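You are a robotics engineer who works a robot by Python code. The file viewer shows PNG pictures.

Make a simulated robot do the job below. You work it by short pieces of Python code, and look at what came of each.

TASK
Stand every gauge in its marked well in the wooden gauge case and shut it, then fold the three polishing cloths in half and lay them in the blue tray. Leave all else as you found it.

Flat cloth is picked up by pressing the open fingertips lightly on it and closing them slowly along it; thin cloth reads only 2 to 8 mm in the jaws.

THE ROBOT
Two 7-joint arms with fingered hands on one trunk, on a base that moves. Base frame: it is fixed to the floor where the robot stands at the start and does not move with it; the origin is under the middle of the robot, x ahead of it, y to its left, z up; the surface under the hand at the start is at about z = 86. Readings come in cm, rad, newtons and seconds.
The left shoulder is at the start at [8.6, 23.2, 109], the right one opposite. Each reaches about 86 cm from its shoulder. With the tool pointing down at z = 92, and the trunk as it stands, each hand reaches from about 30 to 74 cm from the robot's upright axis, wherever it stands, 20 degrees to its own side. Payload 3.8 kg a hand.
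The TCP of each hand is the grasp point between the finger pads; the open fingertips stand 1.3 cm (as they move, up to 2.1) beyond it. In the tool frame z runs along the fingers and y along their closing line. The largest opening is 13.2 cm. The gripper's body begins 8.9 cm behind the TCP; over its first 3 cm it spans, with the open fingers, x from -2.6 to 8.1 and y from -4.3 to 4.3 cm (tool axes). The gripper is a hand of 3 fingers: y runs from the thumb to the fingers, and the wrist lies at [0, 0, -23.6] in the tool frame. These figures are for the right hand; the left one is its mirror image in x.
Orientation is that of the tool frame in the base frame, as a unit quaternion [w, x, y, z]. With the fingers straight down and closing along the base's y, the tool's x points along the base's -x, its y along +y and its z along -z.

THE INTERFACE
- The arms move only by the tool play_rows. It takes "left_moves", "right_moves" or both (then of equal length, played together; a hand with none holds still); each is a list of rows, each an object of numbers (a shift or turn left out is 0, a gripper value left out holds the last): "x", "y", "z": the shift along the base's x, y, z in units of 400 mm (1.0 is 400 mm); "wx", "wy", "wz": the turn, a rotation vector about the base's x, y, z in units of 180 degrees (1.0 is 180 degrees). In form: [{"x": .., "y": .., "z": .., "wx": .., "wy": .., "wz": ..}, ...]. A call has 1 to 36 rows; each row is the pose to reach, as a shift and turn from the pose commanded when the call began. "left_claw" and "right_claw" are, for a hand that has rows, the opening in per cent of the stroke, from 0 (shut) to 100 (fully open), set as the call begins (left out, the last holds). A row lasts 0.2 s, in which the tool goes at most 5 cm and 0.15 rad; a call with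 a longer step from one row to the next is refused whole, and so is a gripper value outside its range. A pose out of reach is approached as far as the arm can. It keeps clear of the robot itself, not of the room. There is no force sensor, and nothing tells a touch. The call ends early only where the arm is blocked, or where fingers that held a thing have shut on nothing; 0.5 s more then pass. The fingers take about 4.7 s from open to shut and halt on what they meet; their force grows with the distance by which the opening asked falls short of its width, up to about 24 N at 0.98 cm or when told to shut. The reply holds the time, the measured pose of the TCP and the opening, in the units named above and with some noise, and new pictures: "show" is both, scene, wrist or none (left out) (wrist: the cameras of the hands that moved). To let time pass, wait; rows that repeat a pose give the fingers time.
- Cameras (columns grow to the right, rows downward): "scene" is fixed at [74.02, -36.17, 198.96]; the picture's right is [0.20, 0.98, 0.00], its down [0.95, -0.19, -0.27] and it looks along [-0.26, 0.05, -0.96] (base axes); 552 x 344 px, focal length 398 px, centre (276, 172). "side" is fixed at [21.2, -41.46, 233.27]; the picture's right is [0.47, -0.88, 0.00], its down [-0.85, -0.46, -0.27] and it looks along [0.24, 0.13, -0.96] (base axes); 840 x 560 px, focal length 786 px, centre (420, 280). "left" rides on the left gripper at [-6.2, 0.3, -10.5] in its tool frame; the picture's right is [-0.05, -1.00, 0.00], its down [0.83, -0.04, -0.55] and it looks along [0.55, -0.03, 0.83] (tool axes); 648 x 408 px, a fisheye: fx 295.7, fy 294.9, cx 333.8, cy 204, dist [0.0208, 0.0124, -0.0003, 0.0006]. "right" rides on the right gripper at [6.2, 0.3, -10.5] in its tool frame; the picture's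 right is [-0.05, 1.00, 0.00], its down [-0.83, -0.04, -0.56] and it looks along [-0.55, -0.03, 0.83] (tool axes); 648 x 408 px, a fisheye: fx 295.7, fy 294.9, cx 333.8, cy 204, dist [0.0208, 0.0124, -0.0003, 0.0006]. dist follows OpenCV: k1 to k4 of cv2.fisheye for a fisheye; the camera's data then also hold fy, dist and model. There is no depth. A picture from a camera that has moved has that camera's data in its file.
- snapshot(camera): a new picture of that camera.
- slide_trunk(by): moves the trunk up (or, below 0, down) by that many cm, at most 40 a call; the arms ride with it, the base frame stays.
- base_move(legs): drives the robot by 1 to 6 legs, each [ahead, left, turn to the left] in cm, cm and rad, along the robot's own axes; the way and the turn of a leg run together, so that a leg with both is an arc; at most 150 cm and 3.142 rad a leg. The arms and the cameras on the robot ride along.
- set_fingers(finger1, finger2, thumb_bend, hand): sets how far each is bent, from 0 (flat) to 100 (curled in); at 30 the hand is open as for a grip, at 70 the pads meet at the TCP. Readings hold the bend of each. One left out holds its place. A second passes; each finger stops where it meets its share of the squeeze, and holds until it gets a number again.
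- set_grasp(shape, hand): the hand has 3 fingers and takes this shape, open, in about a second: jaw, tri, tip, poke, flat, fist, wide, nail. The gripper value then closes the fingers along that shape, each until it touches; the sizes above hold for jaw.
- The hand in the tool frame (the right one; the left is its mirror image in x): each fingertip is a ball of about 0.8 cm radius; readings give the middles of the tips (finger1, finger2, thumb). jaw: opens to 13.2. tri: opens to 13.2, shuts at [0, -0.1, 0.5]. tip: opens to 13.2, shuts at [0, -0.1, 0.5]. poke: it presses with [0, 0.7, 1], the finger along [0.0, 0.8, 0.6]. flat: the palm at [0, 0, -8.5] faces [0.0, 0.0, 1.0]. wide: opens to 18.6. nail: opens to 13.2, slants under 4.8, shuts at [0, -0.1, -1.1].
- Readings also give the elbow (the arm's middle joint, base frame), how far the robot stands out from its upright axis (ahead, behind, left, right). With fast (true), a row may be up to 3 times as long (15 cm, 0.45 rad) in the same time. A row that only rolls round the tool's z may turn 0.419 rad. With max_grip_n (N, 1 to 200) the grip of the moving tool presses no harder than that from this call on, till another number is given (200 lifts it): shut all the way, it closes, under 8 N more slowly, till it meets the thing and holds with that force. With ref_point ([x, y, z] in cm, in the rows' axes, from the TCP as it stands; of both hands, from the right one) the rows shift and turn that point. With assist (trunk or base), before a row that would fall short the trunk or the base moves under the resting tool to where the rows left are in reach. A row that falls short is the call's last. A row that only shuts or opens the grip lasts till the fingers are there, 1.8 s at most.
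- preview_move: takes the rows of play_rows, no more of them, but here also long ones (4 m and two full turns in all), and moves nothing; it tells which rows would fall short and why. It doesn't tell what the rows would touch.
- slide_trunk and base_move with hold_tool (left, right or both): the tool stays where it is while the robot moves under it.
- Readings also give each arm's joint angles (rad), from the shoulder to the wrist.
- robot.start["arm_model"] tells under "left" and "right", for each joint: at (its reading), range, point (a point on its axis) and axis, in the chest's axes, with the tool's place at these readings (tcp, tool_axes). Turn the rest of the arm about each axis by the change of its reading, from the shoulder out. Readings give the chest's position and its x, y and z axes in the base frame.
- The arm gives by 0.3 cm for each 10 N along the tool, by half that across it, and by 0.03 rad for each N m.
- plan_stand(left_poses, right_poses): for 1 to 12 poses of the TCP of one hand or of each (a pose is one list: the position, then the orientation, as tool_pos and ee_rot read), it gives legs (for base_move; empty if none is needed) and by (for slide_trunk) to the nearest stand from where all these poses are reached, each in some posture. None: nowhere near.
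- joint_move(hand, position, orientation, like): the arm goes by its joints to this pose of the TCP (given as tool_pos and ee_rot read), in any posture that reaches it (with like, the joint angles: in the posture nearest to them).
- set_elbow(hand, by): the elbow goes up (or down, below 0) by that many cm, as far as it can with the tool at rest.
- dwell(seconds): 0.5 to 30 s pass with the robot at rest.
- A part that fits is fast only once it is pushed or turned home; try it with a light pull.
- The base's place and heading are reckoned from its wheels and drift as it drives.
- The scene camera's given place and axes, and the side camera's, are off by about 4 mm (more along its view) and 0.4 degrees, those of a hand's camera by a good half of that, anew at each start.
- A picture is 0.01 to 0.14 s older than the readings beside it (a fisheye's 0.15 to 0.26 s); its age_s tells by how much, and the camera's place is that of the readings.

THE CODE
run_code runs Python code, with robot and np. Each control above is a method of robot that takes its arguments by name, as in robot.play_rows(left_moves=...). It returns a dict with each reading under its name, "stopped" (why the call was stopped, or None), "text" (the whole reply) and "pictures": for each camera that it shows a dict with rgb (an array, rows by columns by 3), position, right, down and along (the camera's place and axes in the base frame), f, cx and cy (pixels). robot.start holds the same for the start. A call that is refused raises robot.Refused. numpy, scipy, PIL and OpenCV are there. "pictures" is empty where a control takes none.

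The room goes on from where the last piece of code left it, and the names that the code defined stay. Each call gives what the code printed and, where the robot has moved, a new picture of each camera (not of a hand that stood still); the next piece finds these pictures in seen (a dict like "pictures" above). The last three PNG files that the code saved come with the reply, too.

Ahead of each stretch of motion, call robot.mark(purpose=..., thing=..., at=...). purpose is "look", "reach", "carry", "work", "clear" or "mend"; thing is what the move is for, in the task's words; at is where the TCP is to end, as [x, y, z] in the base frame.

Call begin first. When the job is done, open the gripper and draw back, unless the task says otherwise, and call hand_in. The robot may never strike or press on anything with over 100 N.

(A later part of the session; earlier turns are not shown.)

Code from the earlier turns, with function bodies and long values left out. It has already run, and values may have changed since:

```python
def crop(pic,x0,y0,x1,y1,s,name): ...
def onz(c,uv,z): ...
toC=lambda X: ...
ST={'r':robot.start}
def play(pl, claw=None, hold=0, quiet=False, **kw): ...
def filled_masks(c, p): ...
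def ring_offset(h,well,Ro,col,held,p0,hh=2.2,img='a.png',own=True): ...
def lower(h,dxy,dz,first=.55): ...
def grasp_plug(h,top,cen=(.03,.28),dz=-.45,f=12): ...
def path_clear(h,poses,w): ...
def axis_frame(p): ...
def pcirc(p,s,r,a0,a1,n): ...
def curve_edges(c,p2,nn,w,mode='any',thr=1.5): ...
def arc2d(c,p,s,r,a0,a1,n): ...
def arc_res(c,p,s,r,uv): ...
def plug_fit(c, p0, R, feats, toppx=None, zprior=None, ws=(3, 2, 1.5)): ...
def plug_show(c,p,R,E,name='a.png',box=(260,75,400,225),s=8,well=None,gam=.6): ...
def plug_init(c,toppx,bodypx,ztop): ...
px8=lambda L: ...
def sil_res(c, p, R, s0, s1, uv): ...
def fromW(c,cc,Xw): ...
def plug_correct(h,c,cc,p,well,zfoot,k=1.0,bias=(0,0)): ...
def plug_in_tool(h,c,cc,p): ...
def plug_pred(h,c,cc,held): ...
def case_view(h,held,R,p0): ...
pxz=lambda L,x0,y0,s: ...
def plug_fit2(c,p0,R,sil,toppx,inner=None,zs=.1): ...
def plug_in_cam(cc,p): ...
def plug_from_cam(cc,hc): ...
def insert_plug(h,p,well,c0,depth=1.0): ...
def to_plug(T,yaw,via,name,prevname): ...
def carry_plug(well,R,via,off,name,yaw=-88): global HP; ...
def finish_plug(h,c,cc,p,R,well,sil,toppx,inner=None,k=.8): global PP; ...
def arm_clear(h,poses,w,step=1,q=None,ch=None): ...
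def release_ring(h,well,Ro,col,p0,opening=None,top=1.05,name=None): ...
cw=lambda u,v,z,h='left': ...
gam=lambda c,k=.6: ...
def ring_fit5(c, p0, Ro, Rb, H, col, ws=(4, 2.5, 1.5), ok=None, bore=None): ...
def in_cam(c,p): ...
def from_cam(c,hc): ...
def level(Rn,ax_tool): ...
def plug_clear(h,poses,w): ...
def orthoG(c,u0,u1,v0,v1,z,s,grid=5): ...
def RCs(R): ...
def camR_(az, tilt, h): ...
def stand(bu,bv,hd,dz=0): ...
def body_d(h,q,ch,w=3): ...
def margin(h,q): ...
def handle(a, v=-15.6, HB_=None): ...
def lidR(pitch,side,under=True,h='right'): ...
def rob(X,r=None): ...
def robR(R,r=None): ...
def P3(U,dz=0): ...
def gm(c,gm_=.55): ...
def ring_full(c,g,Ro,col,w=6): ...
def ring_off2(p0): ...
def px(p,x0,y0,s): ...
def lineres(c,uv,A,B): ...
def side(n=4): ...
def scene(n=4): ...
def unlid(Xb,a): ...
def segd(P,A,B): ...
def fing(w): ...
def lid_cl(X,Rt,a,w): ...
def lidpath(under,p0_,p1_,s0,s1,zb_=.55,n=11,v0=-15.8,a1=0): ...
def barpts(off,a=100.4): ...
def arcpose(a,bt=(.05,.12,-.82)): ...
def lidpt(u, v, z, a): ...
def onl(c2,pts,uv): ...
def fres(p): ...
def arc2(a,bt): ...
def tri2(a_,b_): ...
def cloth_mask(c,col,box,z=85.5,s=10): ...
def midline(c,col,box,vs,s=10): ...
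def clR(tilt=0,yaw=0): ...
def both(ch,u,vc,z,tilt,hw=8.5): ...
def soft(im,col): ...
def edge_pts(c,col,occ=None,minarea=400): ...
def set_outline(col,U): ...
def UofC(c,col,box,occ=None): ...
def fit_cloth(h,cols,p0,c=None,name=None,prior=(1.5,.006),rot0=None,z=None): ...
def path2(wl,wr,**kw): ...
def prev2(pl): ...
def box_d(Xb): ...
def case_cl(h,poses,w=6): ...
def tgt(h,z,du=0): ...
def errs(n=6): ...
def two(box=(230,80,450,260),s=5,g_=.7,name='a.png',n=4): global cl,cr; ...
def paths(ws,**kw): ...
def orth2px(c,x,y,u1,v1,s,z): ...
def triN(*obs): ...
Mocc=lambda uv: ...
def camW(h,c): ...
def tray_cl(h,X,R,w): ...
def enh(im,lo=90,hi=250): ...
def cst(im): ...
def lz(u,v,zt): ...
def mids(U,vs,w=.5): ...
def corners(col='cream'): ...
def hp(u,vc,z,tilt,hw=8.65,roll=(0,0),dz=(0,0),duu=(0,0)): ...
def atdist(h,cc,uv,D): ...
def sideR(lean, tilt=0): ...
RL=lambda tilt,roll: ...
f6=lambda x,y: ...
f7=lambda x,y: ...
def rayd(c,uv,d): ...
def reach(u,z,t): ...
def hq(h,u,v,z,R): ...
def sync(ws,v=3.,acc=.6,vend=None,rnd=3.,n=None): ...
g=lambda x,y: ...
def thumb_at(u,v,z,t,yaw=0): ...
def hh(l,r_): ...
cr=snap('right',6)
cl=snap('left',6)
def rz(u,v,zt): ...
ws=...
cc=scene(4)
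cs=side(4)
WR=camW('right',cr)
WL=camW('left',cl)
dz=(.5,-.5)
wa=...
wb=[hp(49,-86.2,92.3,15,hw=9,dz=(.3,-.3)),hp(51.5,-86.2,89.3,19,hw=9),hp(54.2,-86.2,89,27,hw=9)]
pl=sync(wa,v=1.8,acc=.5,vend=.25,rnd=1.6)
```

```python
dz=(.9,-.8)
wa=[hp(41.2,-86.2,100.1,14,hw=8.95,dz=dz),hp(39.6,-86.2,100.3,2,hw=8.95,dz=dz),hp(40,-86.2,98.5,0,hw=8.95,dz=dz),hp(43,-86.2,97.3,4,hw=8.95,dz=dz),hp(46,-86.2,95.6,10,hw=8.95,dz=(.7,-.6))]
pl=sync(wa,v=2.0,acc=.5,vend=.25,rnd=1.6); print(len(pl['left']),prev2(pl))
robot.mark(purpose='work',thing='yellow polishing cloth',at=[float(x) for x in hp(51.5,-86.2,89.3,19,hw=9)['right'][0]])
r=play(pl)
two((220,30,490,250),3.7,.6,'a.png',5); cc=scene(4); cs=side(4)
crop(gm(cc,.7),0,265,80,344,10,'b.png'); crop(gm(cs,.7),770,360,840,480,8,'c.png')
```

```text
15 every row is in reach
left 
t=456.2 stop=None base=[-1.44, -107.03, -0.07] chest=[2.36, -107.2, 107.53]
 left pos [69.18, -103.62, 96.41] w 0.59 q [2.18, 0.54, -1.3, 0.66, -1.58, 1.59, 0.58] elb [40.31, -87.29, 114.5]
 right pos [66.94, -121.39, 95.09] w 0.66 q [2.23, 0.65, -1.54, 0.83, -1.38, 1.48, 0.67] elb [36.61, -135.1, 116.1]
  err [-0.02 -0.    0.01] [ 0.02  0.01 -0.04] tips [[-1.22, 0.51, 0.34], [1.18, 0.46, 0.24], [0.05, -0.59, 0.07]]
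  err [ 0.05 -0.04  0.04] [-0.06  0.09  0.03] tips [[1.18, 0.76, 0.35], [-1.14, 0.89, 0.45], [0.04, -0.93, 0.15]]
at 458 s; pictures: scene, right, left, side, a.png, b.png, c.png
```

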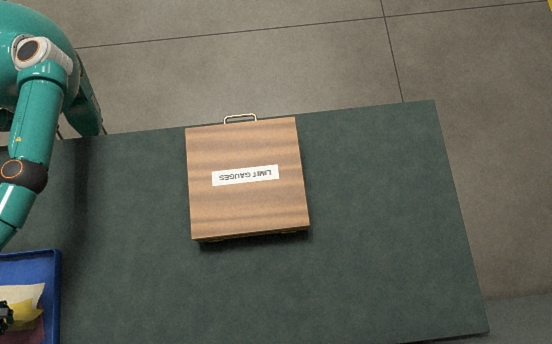

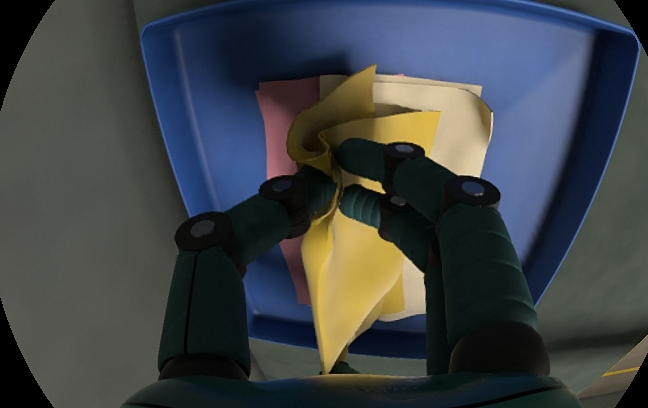

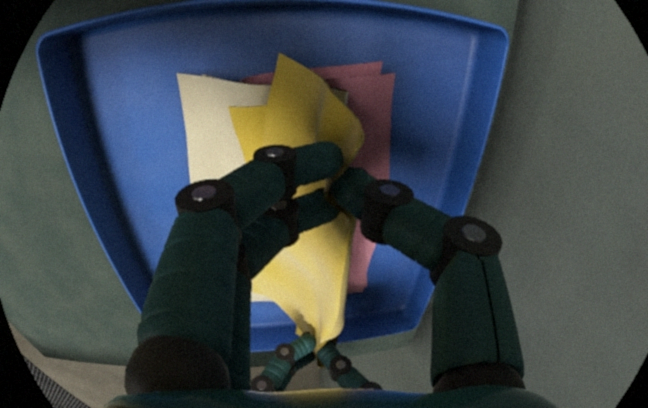

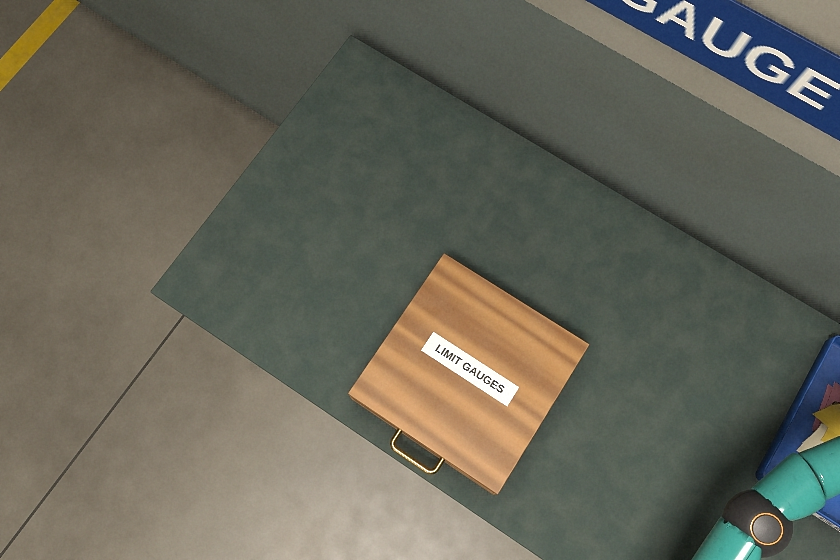

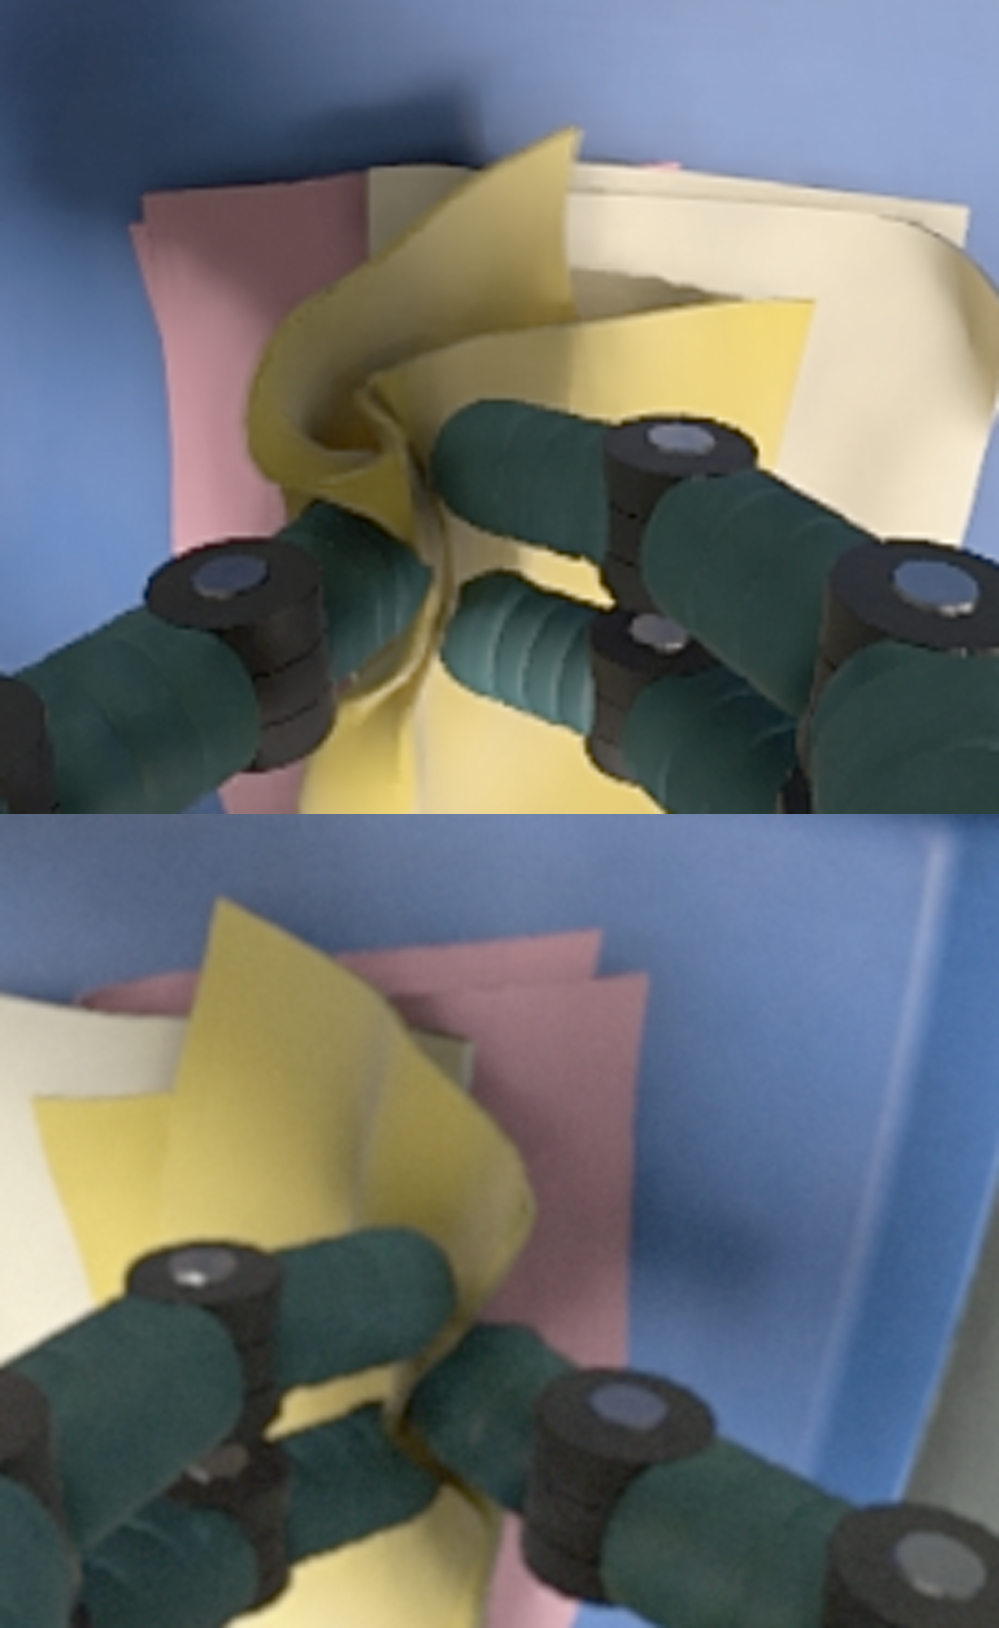

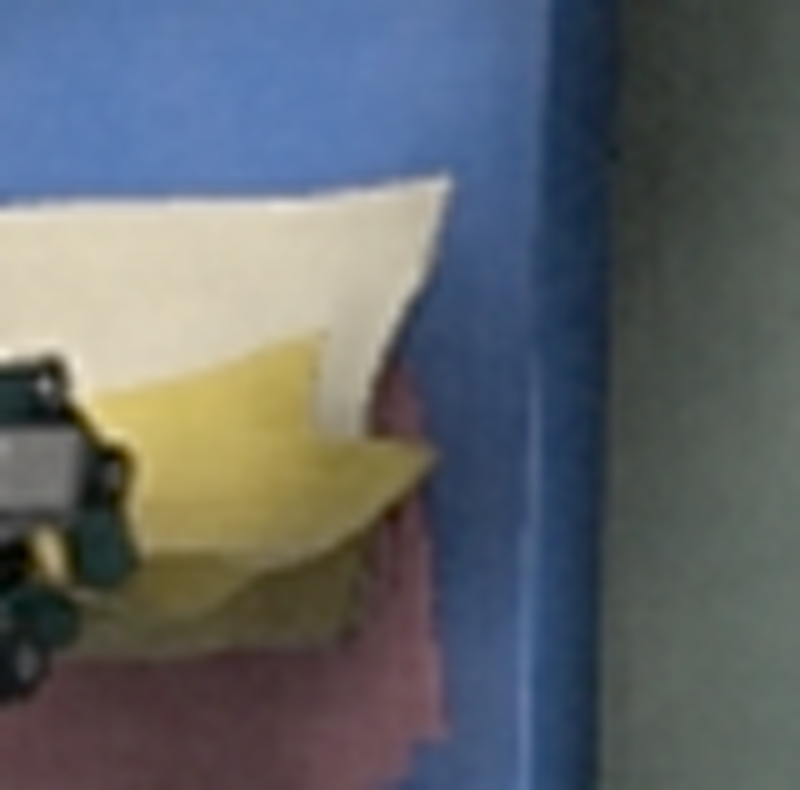

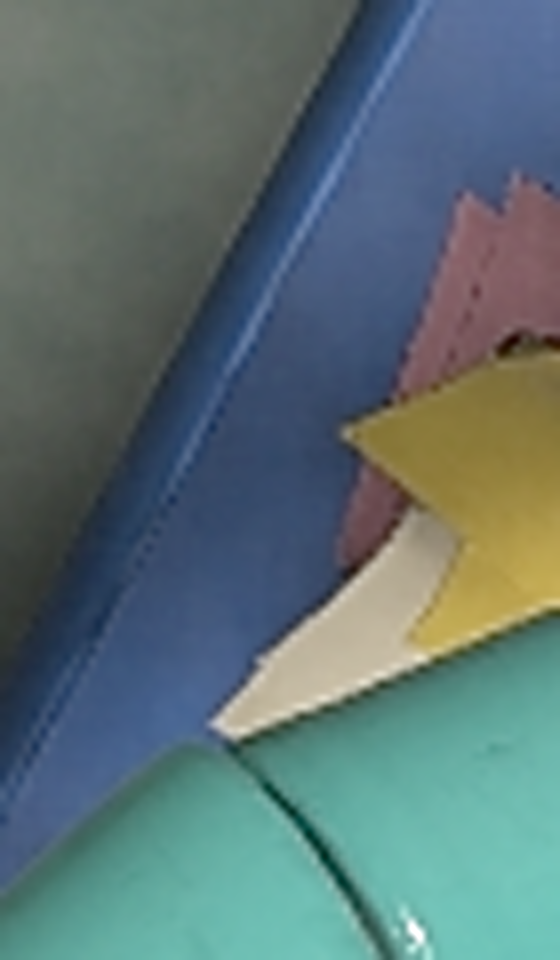

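```python
two((130,0,560,260),2,.8,'a.png')
cc=scene(); cs=side()
crop(cc,0,220,160,344,6,'b.png'); crop(cs,680,300,840,560,4,'c.png')
```

```text
at 464 s; pictures: a.png, b.png, c.png
```

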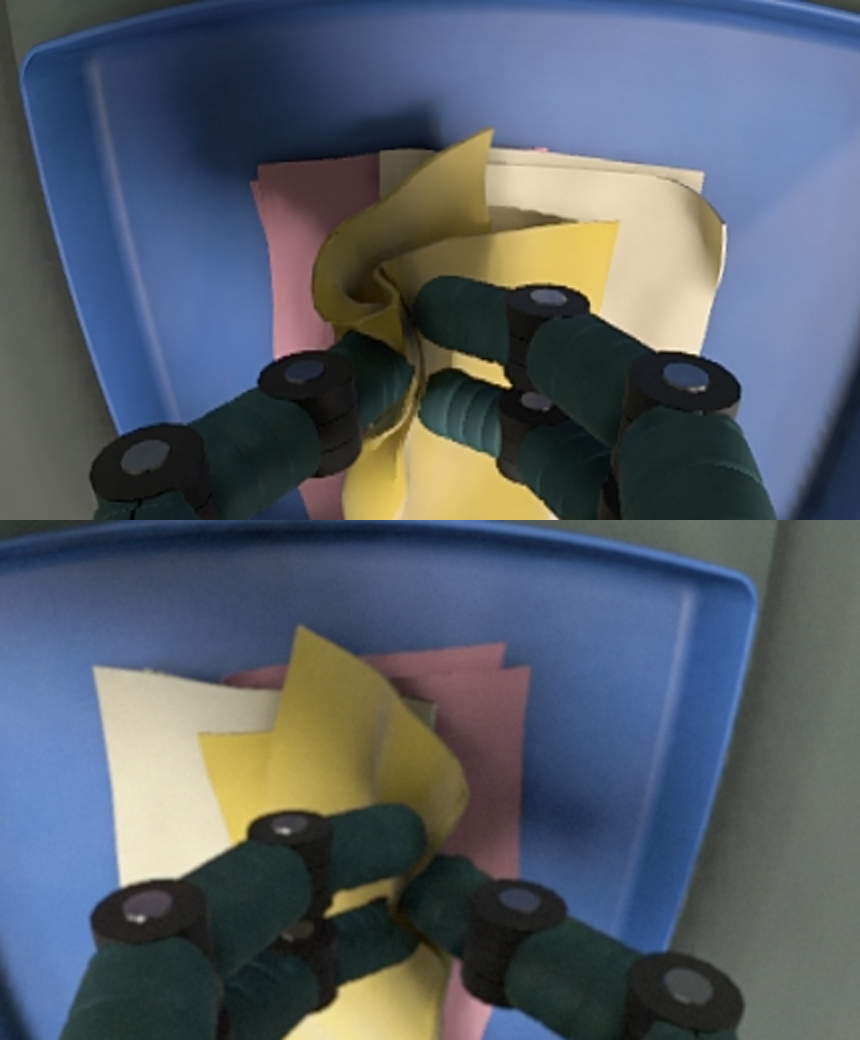

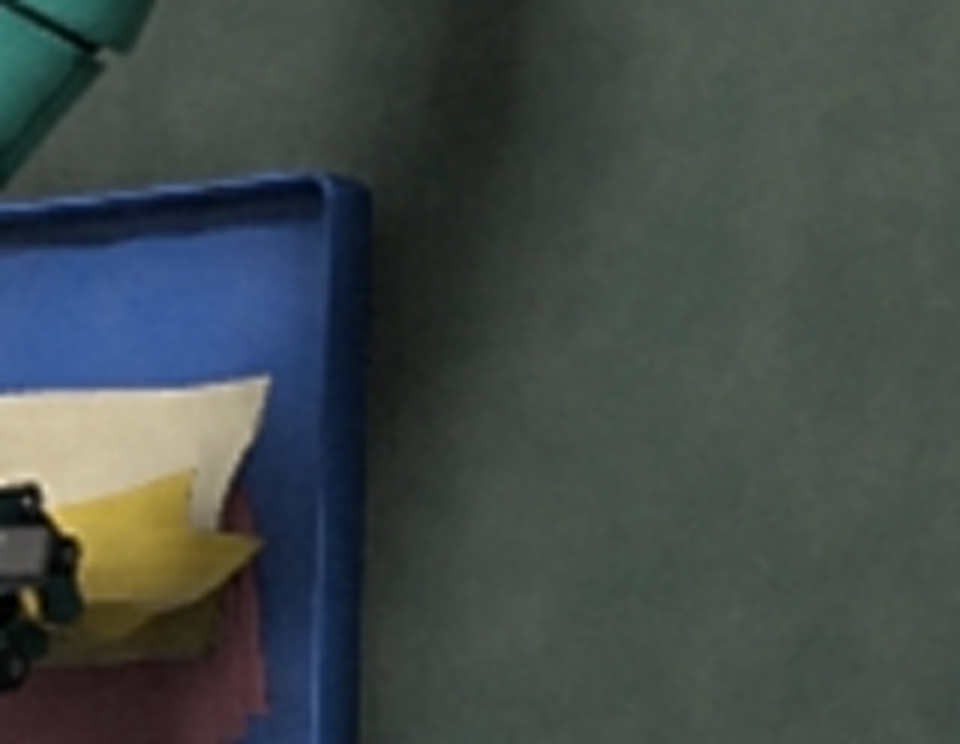

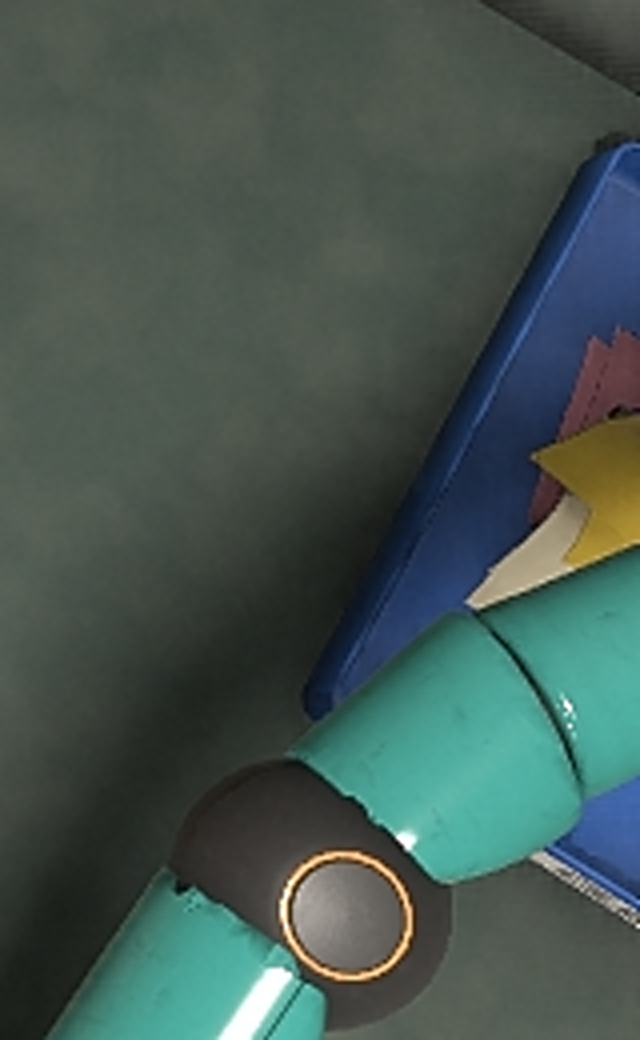

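```python
w1=hp(49.3,-86.2,92.4,15,hw=9,dz=(.3,-.3),duu=(.3,0))
robot.mark(purpose='carry',thing='yellow polishing cloth',at=[float(x) for x in w1['right'][0]])
pl=sync([w1],v=1.2,acc=.4)
print(len(pl['left']))
r=play(pl)
two((130,0,560,260),2,.8,'a.png')
cc=scene(); cs=side()
crop(cc,0,220,160,344,6,'b.png'); crop(cs,680,300,840,560,4,'c.png')
```

```text
7
t=465.5 stop=None base=[-1.44, -107.04, -0.07] chest=[2.36, -107.21, 107.53]
 left pos [72.77, -103.89, 92.73] w 0.59 q [2.13, 0.46, -1.32, 0.51, -1.63, 1.44, 0.5] elb [40.4, -89.39, 112.31]
 right pos [70.22, -121.73, 92.17] w 0.66 q [2.18, 0.6, -1.56, 0.76, -1.44, 1.36, 0.64] elb [37.11, -134.11, 114.19]
  err [-0.02 -0.02 -0.07] [-0.16  0.04 -0.17] tips [[-1.22, 0.51, 0.34], [1.18, 0.46, 0.24], [0.05, -0.59, 0.07]]
  err [ 0.05 -0.05  0.02] [-0.1  -0.04 -0.  ] tips [[1.18, 0.76, 0.35], [-1.22, 0.7, 0.31], [0.04, -0.93, 0.15]]
at 467 s; pictures: scene, right, left, side, a.png, b.png, c.png
```

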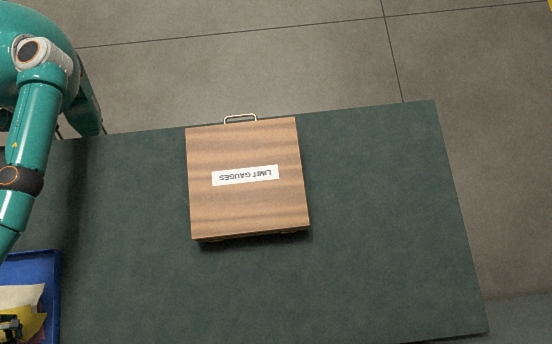

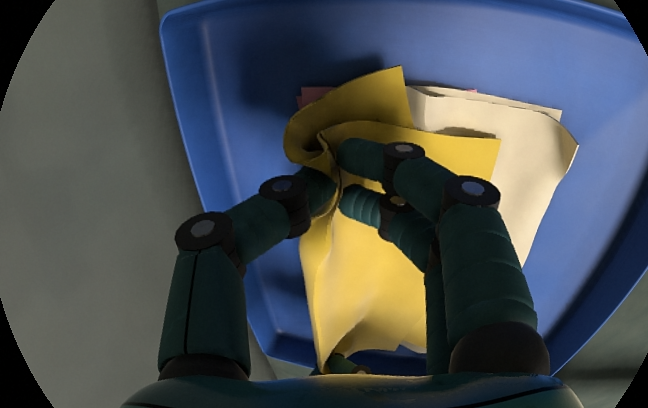

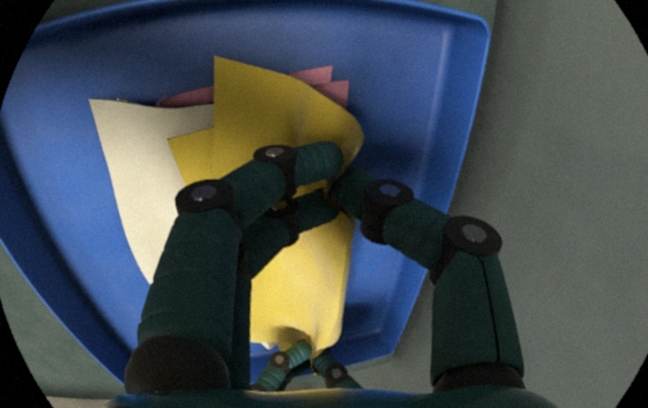

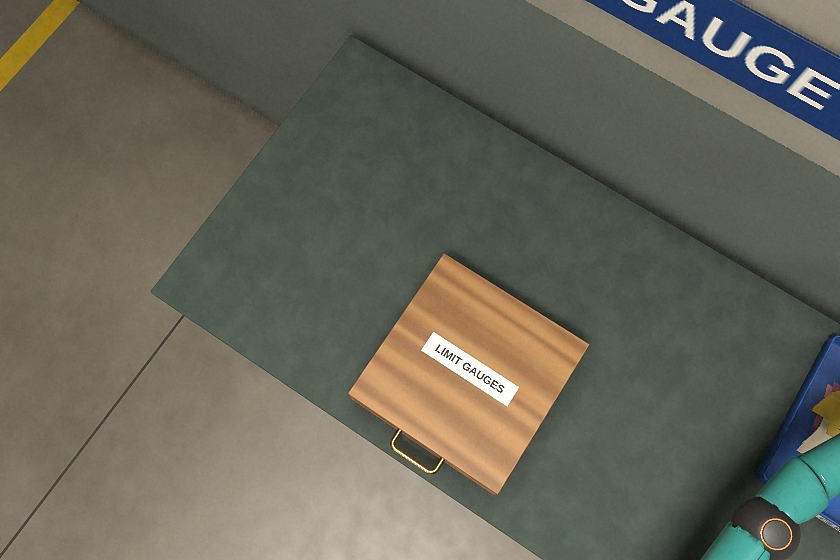

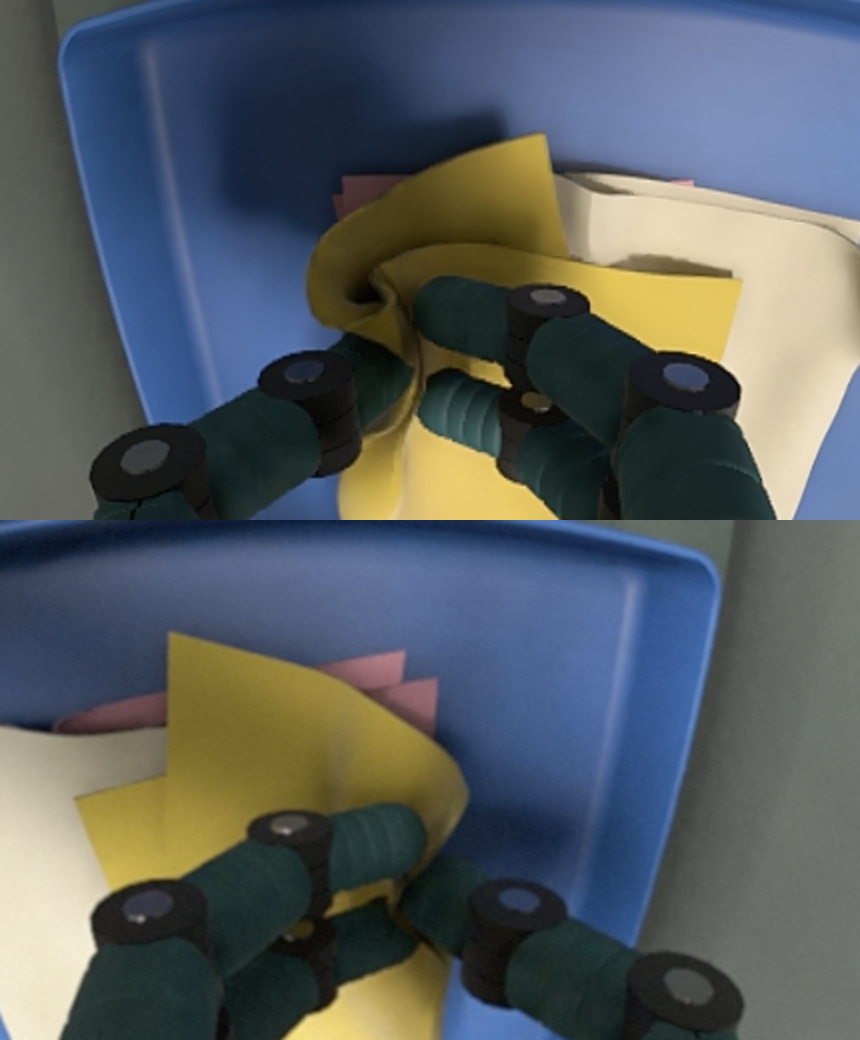

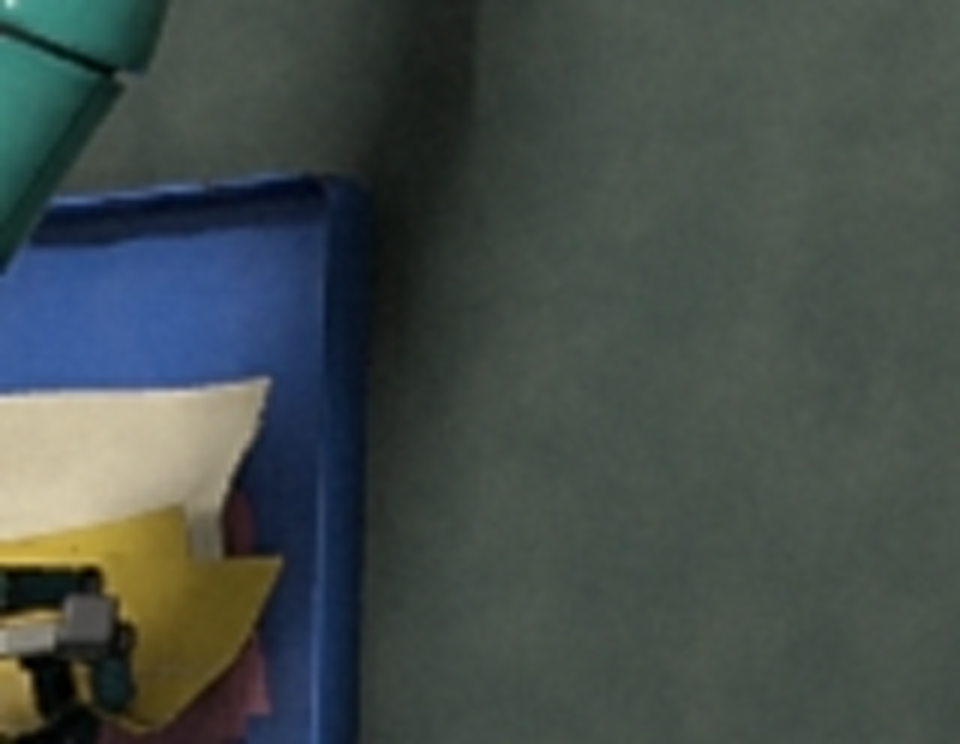

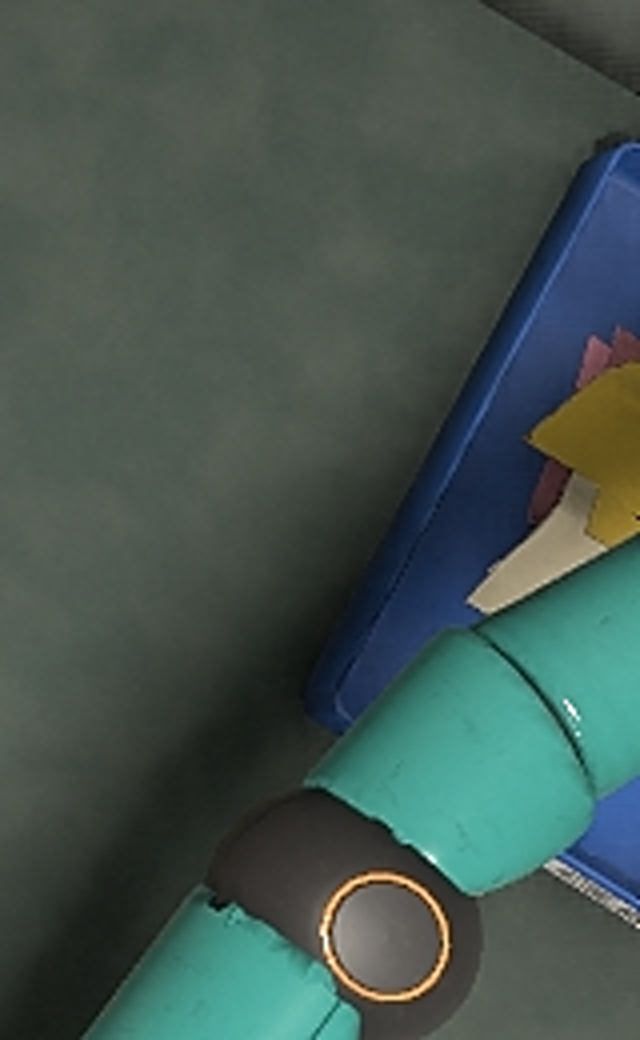

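```python
CL=camW('left',cl); CR=camW('right',cr)
print('Lbot',triN((CL,(168.5,139)),(cc,(30.8,304.2)),(cs,(828.8,436.3))))
print('Ltop',triN((CL,(214.5,55.5)),(cc,(46.8,312.8)),(cs,(811.8,409.5))))
for z in (87.5,88,88.5,89,90):
    print(z,'Rtop',toC(onz(CR,(500.5,139.5),z)).round(1),'Rbot',toC(onz(CR,(402,67),z)).round(1))
crop(gm(cr,.7),280,260,480,390,5,'a.png'); crop(gm(cl,.7),220,260,420,390,5,'b.png')
```

```text
Lbot (array([ 42.2, -76.1,  88. ]), array([ 0.3,  0.6, -2. , -1.4, -2.9, -1.6]))
Ltop (array([ 44.9, -72.2,  87.3]), array([ 0.4, -0.3, -1.9, -1.1, -0.6,  0.8]))
87.5 Rtop [ 41.7 -96.2  87.5] Rbot [ 47.  -99.4  87.5]
88 Rtop [ 41.8 -96.4  88. ] Rbot [ 47.  -99.5  88. ]
88.5 Rtop [ 42.  -96.5  88.5] Rbot [ 47.  -99.6  88.5]
89 Rtop [ 42.1 -96.7  89. ] Rbot [ 47.  -99.6  89. ]
90 Rtop [ 42.5 -97.1  90. ] Rbot [ 46.9 -99.8  90. ]
at 467 s; pictures: a.png, b.png
```

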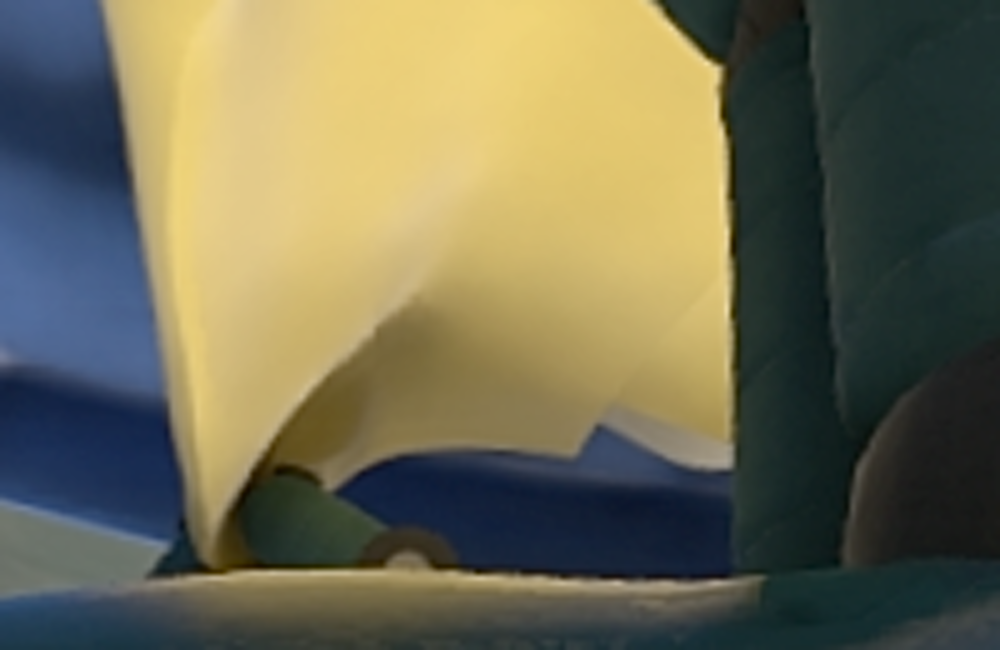

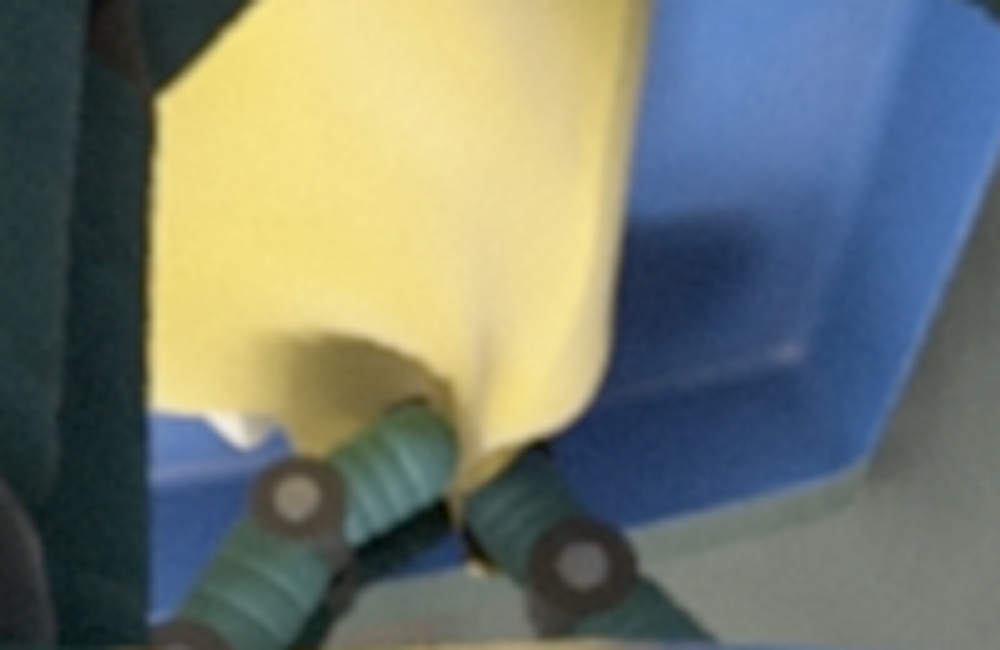

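```python
def hy(l,r_,yaw=0): return {'left':hq('left',*l[:3],clR(l[3],yaw)),'right':hq('right',*r_[:3],clR(r_[3],yaw))}
w1=hy((52.8,-77.0,90.4,23),(53.8,-94.9,90.1,26),3)
w2=hy((54.6,-76.8,89.3,29),(56.6,-94.65,88.9,34),6)
print(prev2(sync([w1,w2],v=1.2,acc=.4)))
r=ST['r']; print({k:r[k] for k in r if 'out' in k or 'stand' in k})
print(r['text'][-900:])
```

```text
every row is in reach
left 
{"left joints allow a turn about the tool's z of": [3.491, -2.443], "right joints allow a turn about the tool's z of": [2.269, -3.665], 'stands out': [79.0, 28.0, 30.0, 32.0]}
[[-1.22, 0.51, 0.34], [1.18, 0.46, 0.24], [0.05, -0.59, 0.07]]
left_joint angles: [2.135, 0.463, -1.321, 0.508, -1.632, 1.442, 0.497]
left_elbow: [40.4, -89.39, 112.31]
right_tool_pos: [70.22, -121.73, 92.17]
right_ee_rot: [0.088, -0.671, 0.73, -0.097]
right_grip_width: 0.66
right_shape: jaw
right_bend: [70.0, 71.0, 68.0]
right_fingertips: [[1.18, 0.76, 0.35], [-1.22, 0.7, 0.31], [0.04, -0.93, 0.15]]
right_joint angles: [2.178, 0.6, -1.559, 0.757, -1.445, 1.358, 0.642]
right_elbow: [37.11, -134.11, 114.19]
left joints allow a turn about the tool's z of: [3.491, -2.443]
right joints allow a turn about the tool's z of: [2.269, -3.665]
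trunk travel left (down, up): [-37.4, 10.7]
robot x, y, heading: [-1.44, -107.04, -0.07]
stands out: [79.0, 28.0, 30.0, 32.0]
chest position: [2.36, -107.21, 107.53]
chest axes: [[0.8914, -0.0623, -0.4489], [0.0698, 0.9976, 0.0001], [0.4478, -0.0314, 0.8936]]
at 470 s; pictures: scene, side
```

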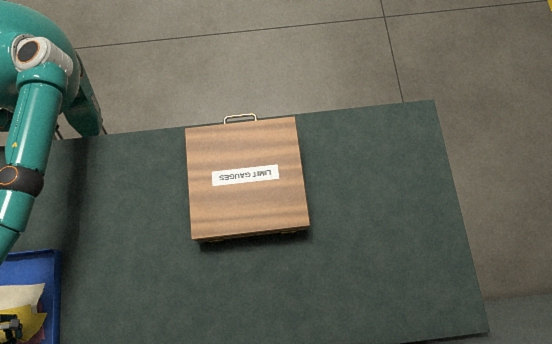

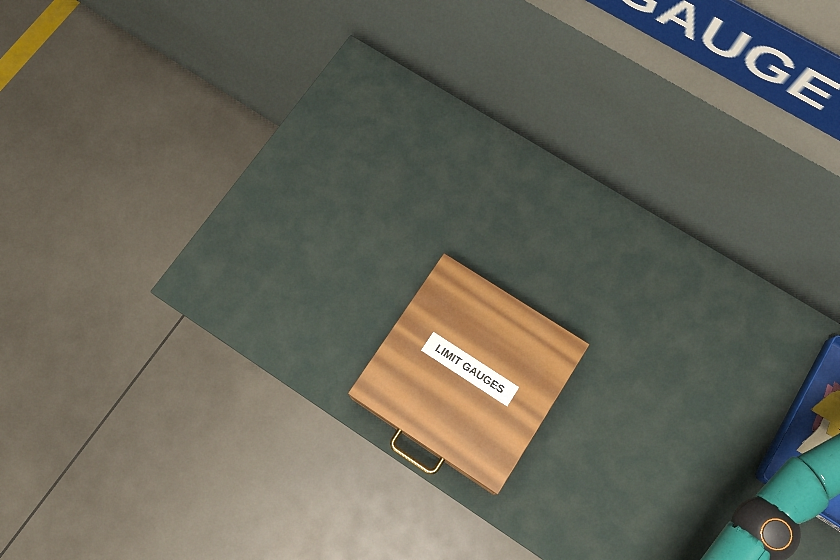

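```python
w1=hy((52.6,-77.0,89.9,21),(53.3,-94.9,89.5,24),3)
pl=sync([w1],v=1.2,acc=.4); print(prev2(pl))
robot.mark(purpose='carry',thing='yellow polishing cloth',at=[float(x) for x in w1['right'][0]])
r=play(pl)
two((130,0,560,260),2,.8,'a.png')
cc=scene(); cs=side()
crop(cc,0,220,160,344,6,'b.png'); crop(cs,680,300,840,560,4,'c.png')
```

```text
every row is in reach
left 
t=475.4 stop=None base=[-1.44, -107.03, -0.07] chest=[2.35, -107.2, 107.53]
 left pos [75.74, -103.92, 89.95] w 0.59 q [2.1, 0.4, -1.35, 0.41, -1.68, 1.3, 0.52] elb [40.29, -90.99, 110.5]
 right pos [74.21, -121.72, 89.6] w 0.64 q [2.12, 0.58, -1.58, 0.74, -1.54, 1.16, 0.62] elb [37.41, -133.88, 112.18]
  err [-0.05  0.01 -0.05] [-0.18  0.23 -0.26] tips [[-1.22, 0.51, 0.34], [1.18, 0.46, 0.24], [0.05, -0.59, 0.07]]
  err [0.03 0.   0.05] [-0.09 -0.16 -0.09] tips [[1.18, 0.76, 0.35], [-1.22, 0.7, 0.31], [0.04, -0.93, 0.15]]
at 477 s; pictures: scene, right, left, side, a.png, b.png, c.png
```

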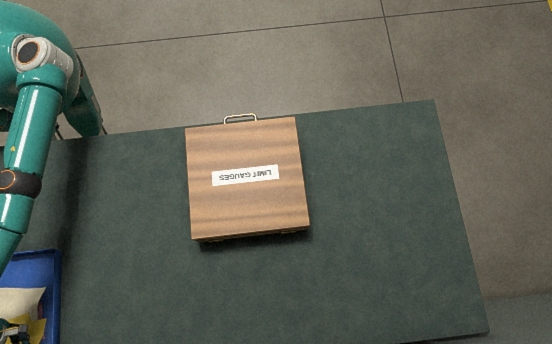

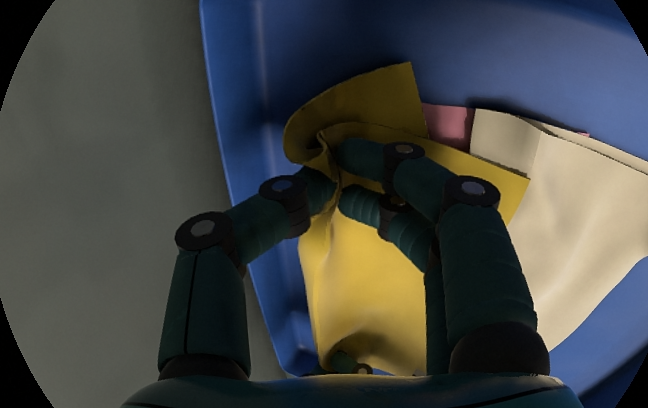

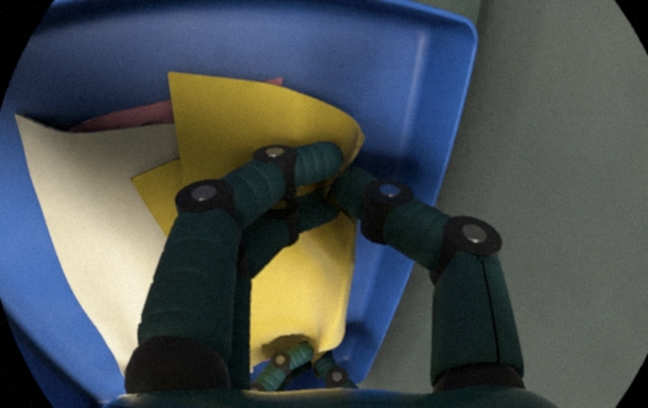

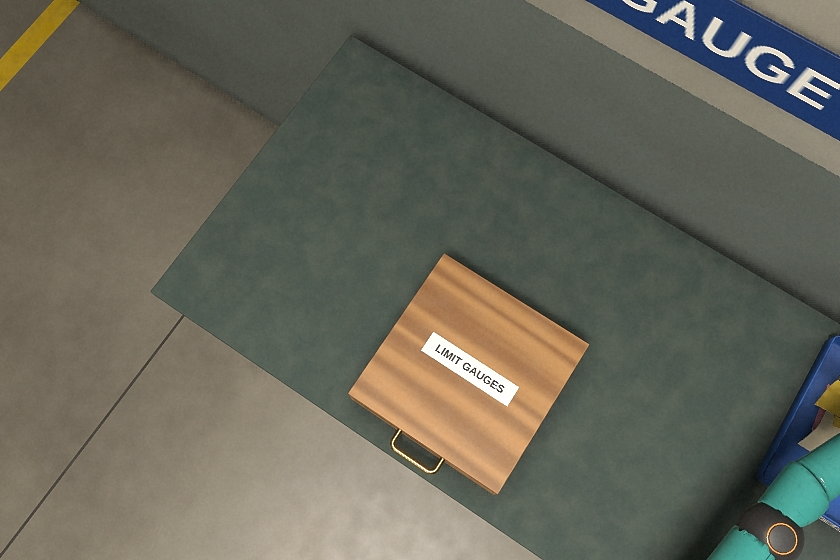

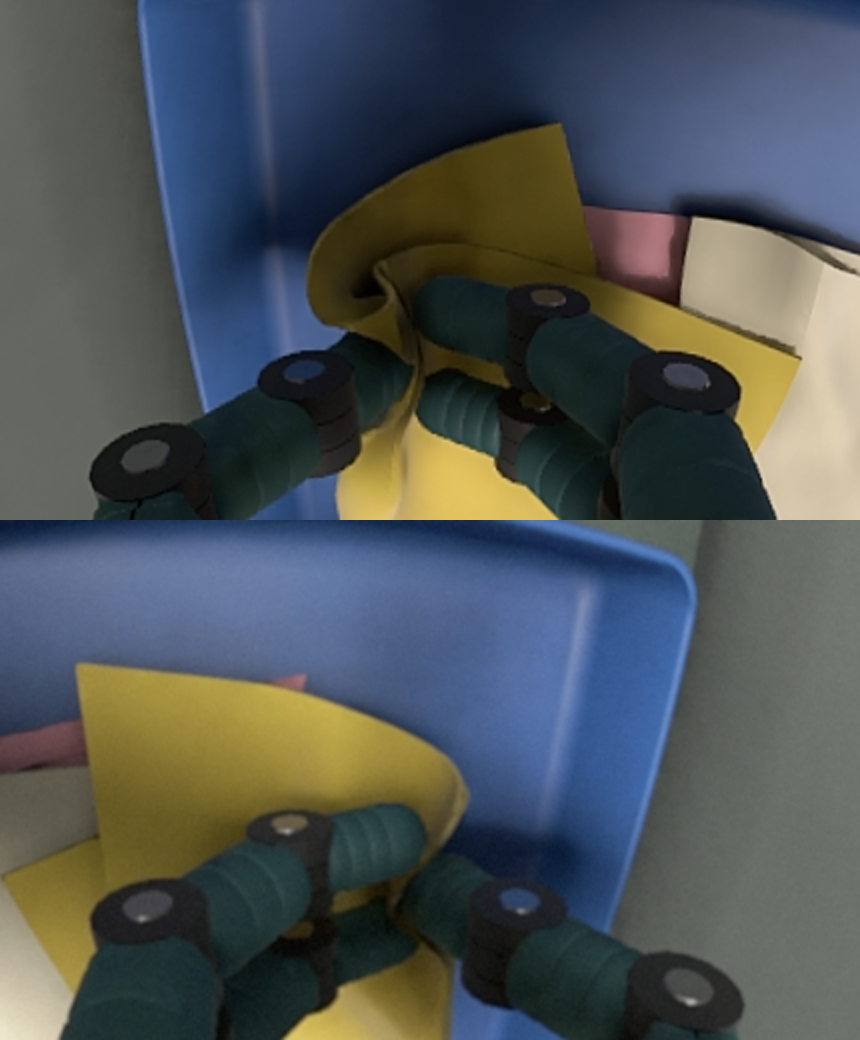

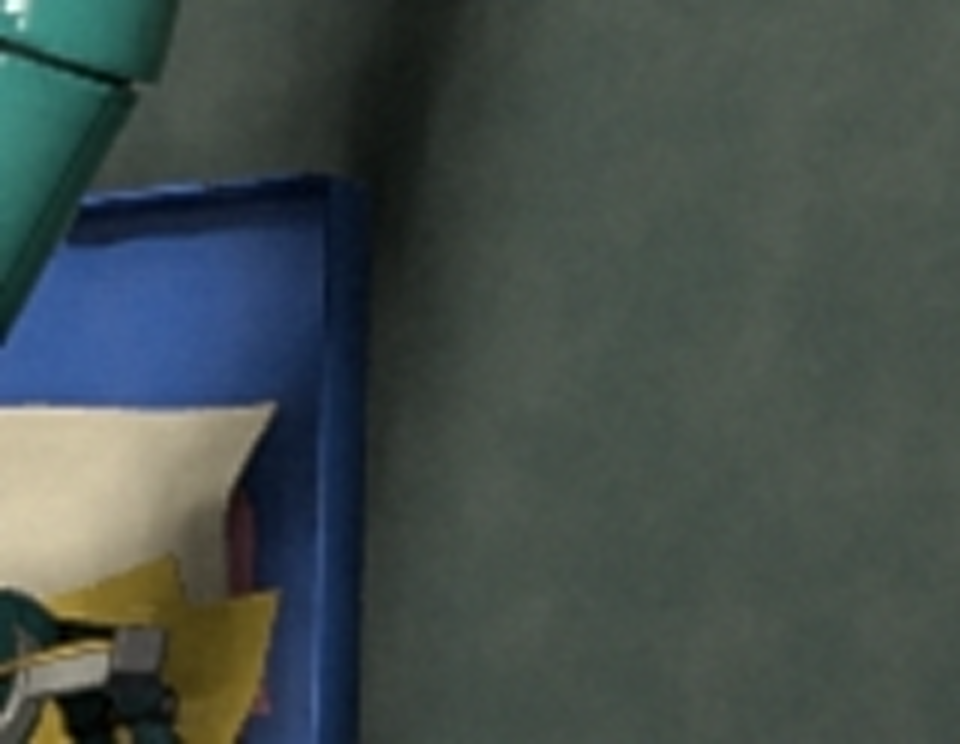

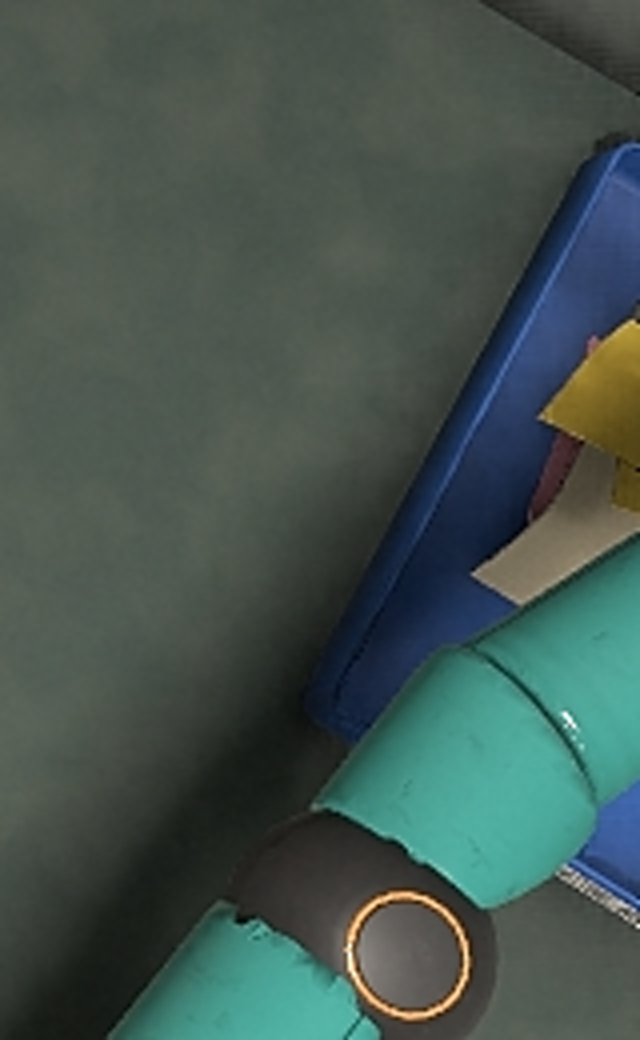

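```python
CLp,CRp=CL,CR
CL=camW('left',cl); CR=camW('right',cr)
print('Lbot',triN((CL,(132.5,178)),(cc,(28.8,312)),(cs,(835,427))))
print('Ltop',triN((CL,(168.5,71.5)),(cc,(46.6,318.3)),(cs,(814.6,404))))
print('creamL',triN((CL,(15.5,113.5)),(cc,(46,287.2)),(cs,(798,443.5))))
for z in (86,86.5,87,87.5,88,88.5,89,90):
    print(z,'Rtop',toC(onz(CR,(530,178),z)).round(1),'Rbot',toC(onz(CR,(411,62),z)).round(1),'Rapex',toC(onz(CR,(284,140),z)).round(1),'Lapex',toC(onz(CL,(364,140),z)).round(1))
crop(gm(cr,.55),250,40,560,390,3,'a.png'); crop(gm(cl,.7),110,40,420,390,3,'b.png')
```

```text
Lbot (array([ 44.3, -76.6,  87.8]), array([ 0.2,  0.3, -1.7, -0.6, -2.2, -0.7]))
Ltop (array([ 46.3, -72.5,  86.8]), array([ 0.4, -0.4, -2. , -1.1, -0.1,  1.2]))
creamL (array([ 38.4, -73.3,  86.1]), array([ 0.1, -0.4, -1.9, -0.3,  0.1,  0.5]))
86 Rtop [ 45.1 -95.5  86. ] Rbot [ 51.3 -99.7  86. ] Rapex [ 58.  -94.8  86. ] Lapex [ 55.9 -76.4  86. ]
86.5 Rtop [ 45.2 -95.8  86.5] Rbot [ 51.3 -99.8  86.5] Rapex [ 57.7 -95.1  86.5] Lapex [ 55.7 -76.2  86.5]
87 Rtop [ 45.4 -96.   87. ] Rbot [ 51.2 -99.8  87. ] Rapex [ 57.4 -95.3  87. ] Lapex [ 55.4 -76.   87. ]
87.5 Rtop [ 45.5 -96.2  87.5] Rbot [ 51.1 -99.9  87.5] Rapex [ 57.  -95.6  87.5] Lapex [ 55.1 -75.8  87.5]
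88 Rtop [ 45.7 -96.4  88. ] Rbot [ 51.  -99.9  88. ] Rapex [ 56.7 -95.8  88. ] Lapex [ 54.8 -75.6  88. ]
88.5 Rtop [ 45.9 -96.6  88.5] Rbot [  50.9 -100.    88.5] Rapex [ 56.3 -96.1  88.5] Lapex [ 54.5 -75.4  88.5]
89 Rtop [ 46.  -96.9  89. ] Rbot [  50.8 -100.1   89. ] Rapex [ 56.  -96.3  89. ] Lapex [ 54.2 -75.2  89. ]
90 Rtop [ 46.3 -97.3  90. ] Rbot [  50.7 -100.2   90. ] Rapex [ 55.3 -96.8  90. ] Lapex [ 53.6 -74.8  90. ]
at 477 s; pictures: a.png, b.png
```

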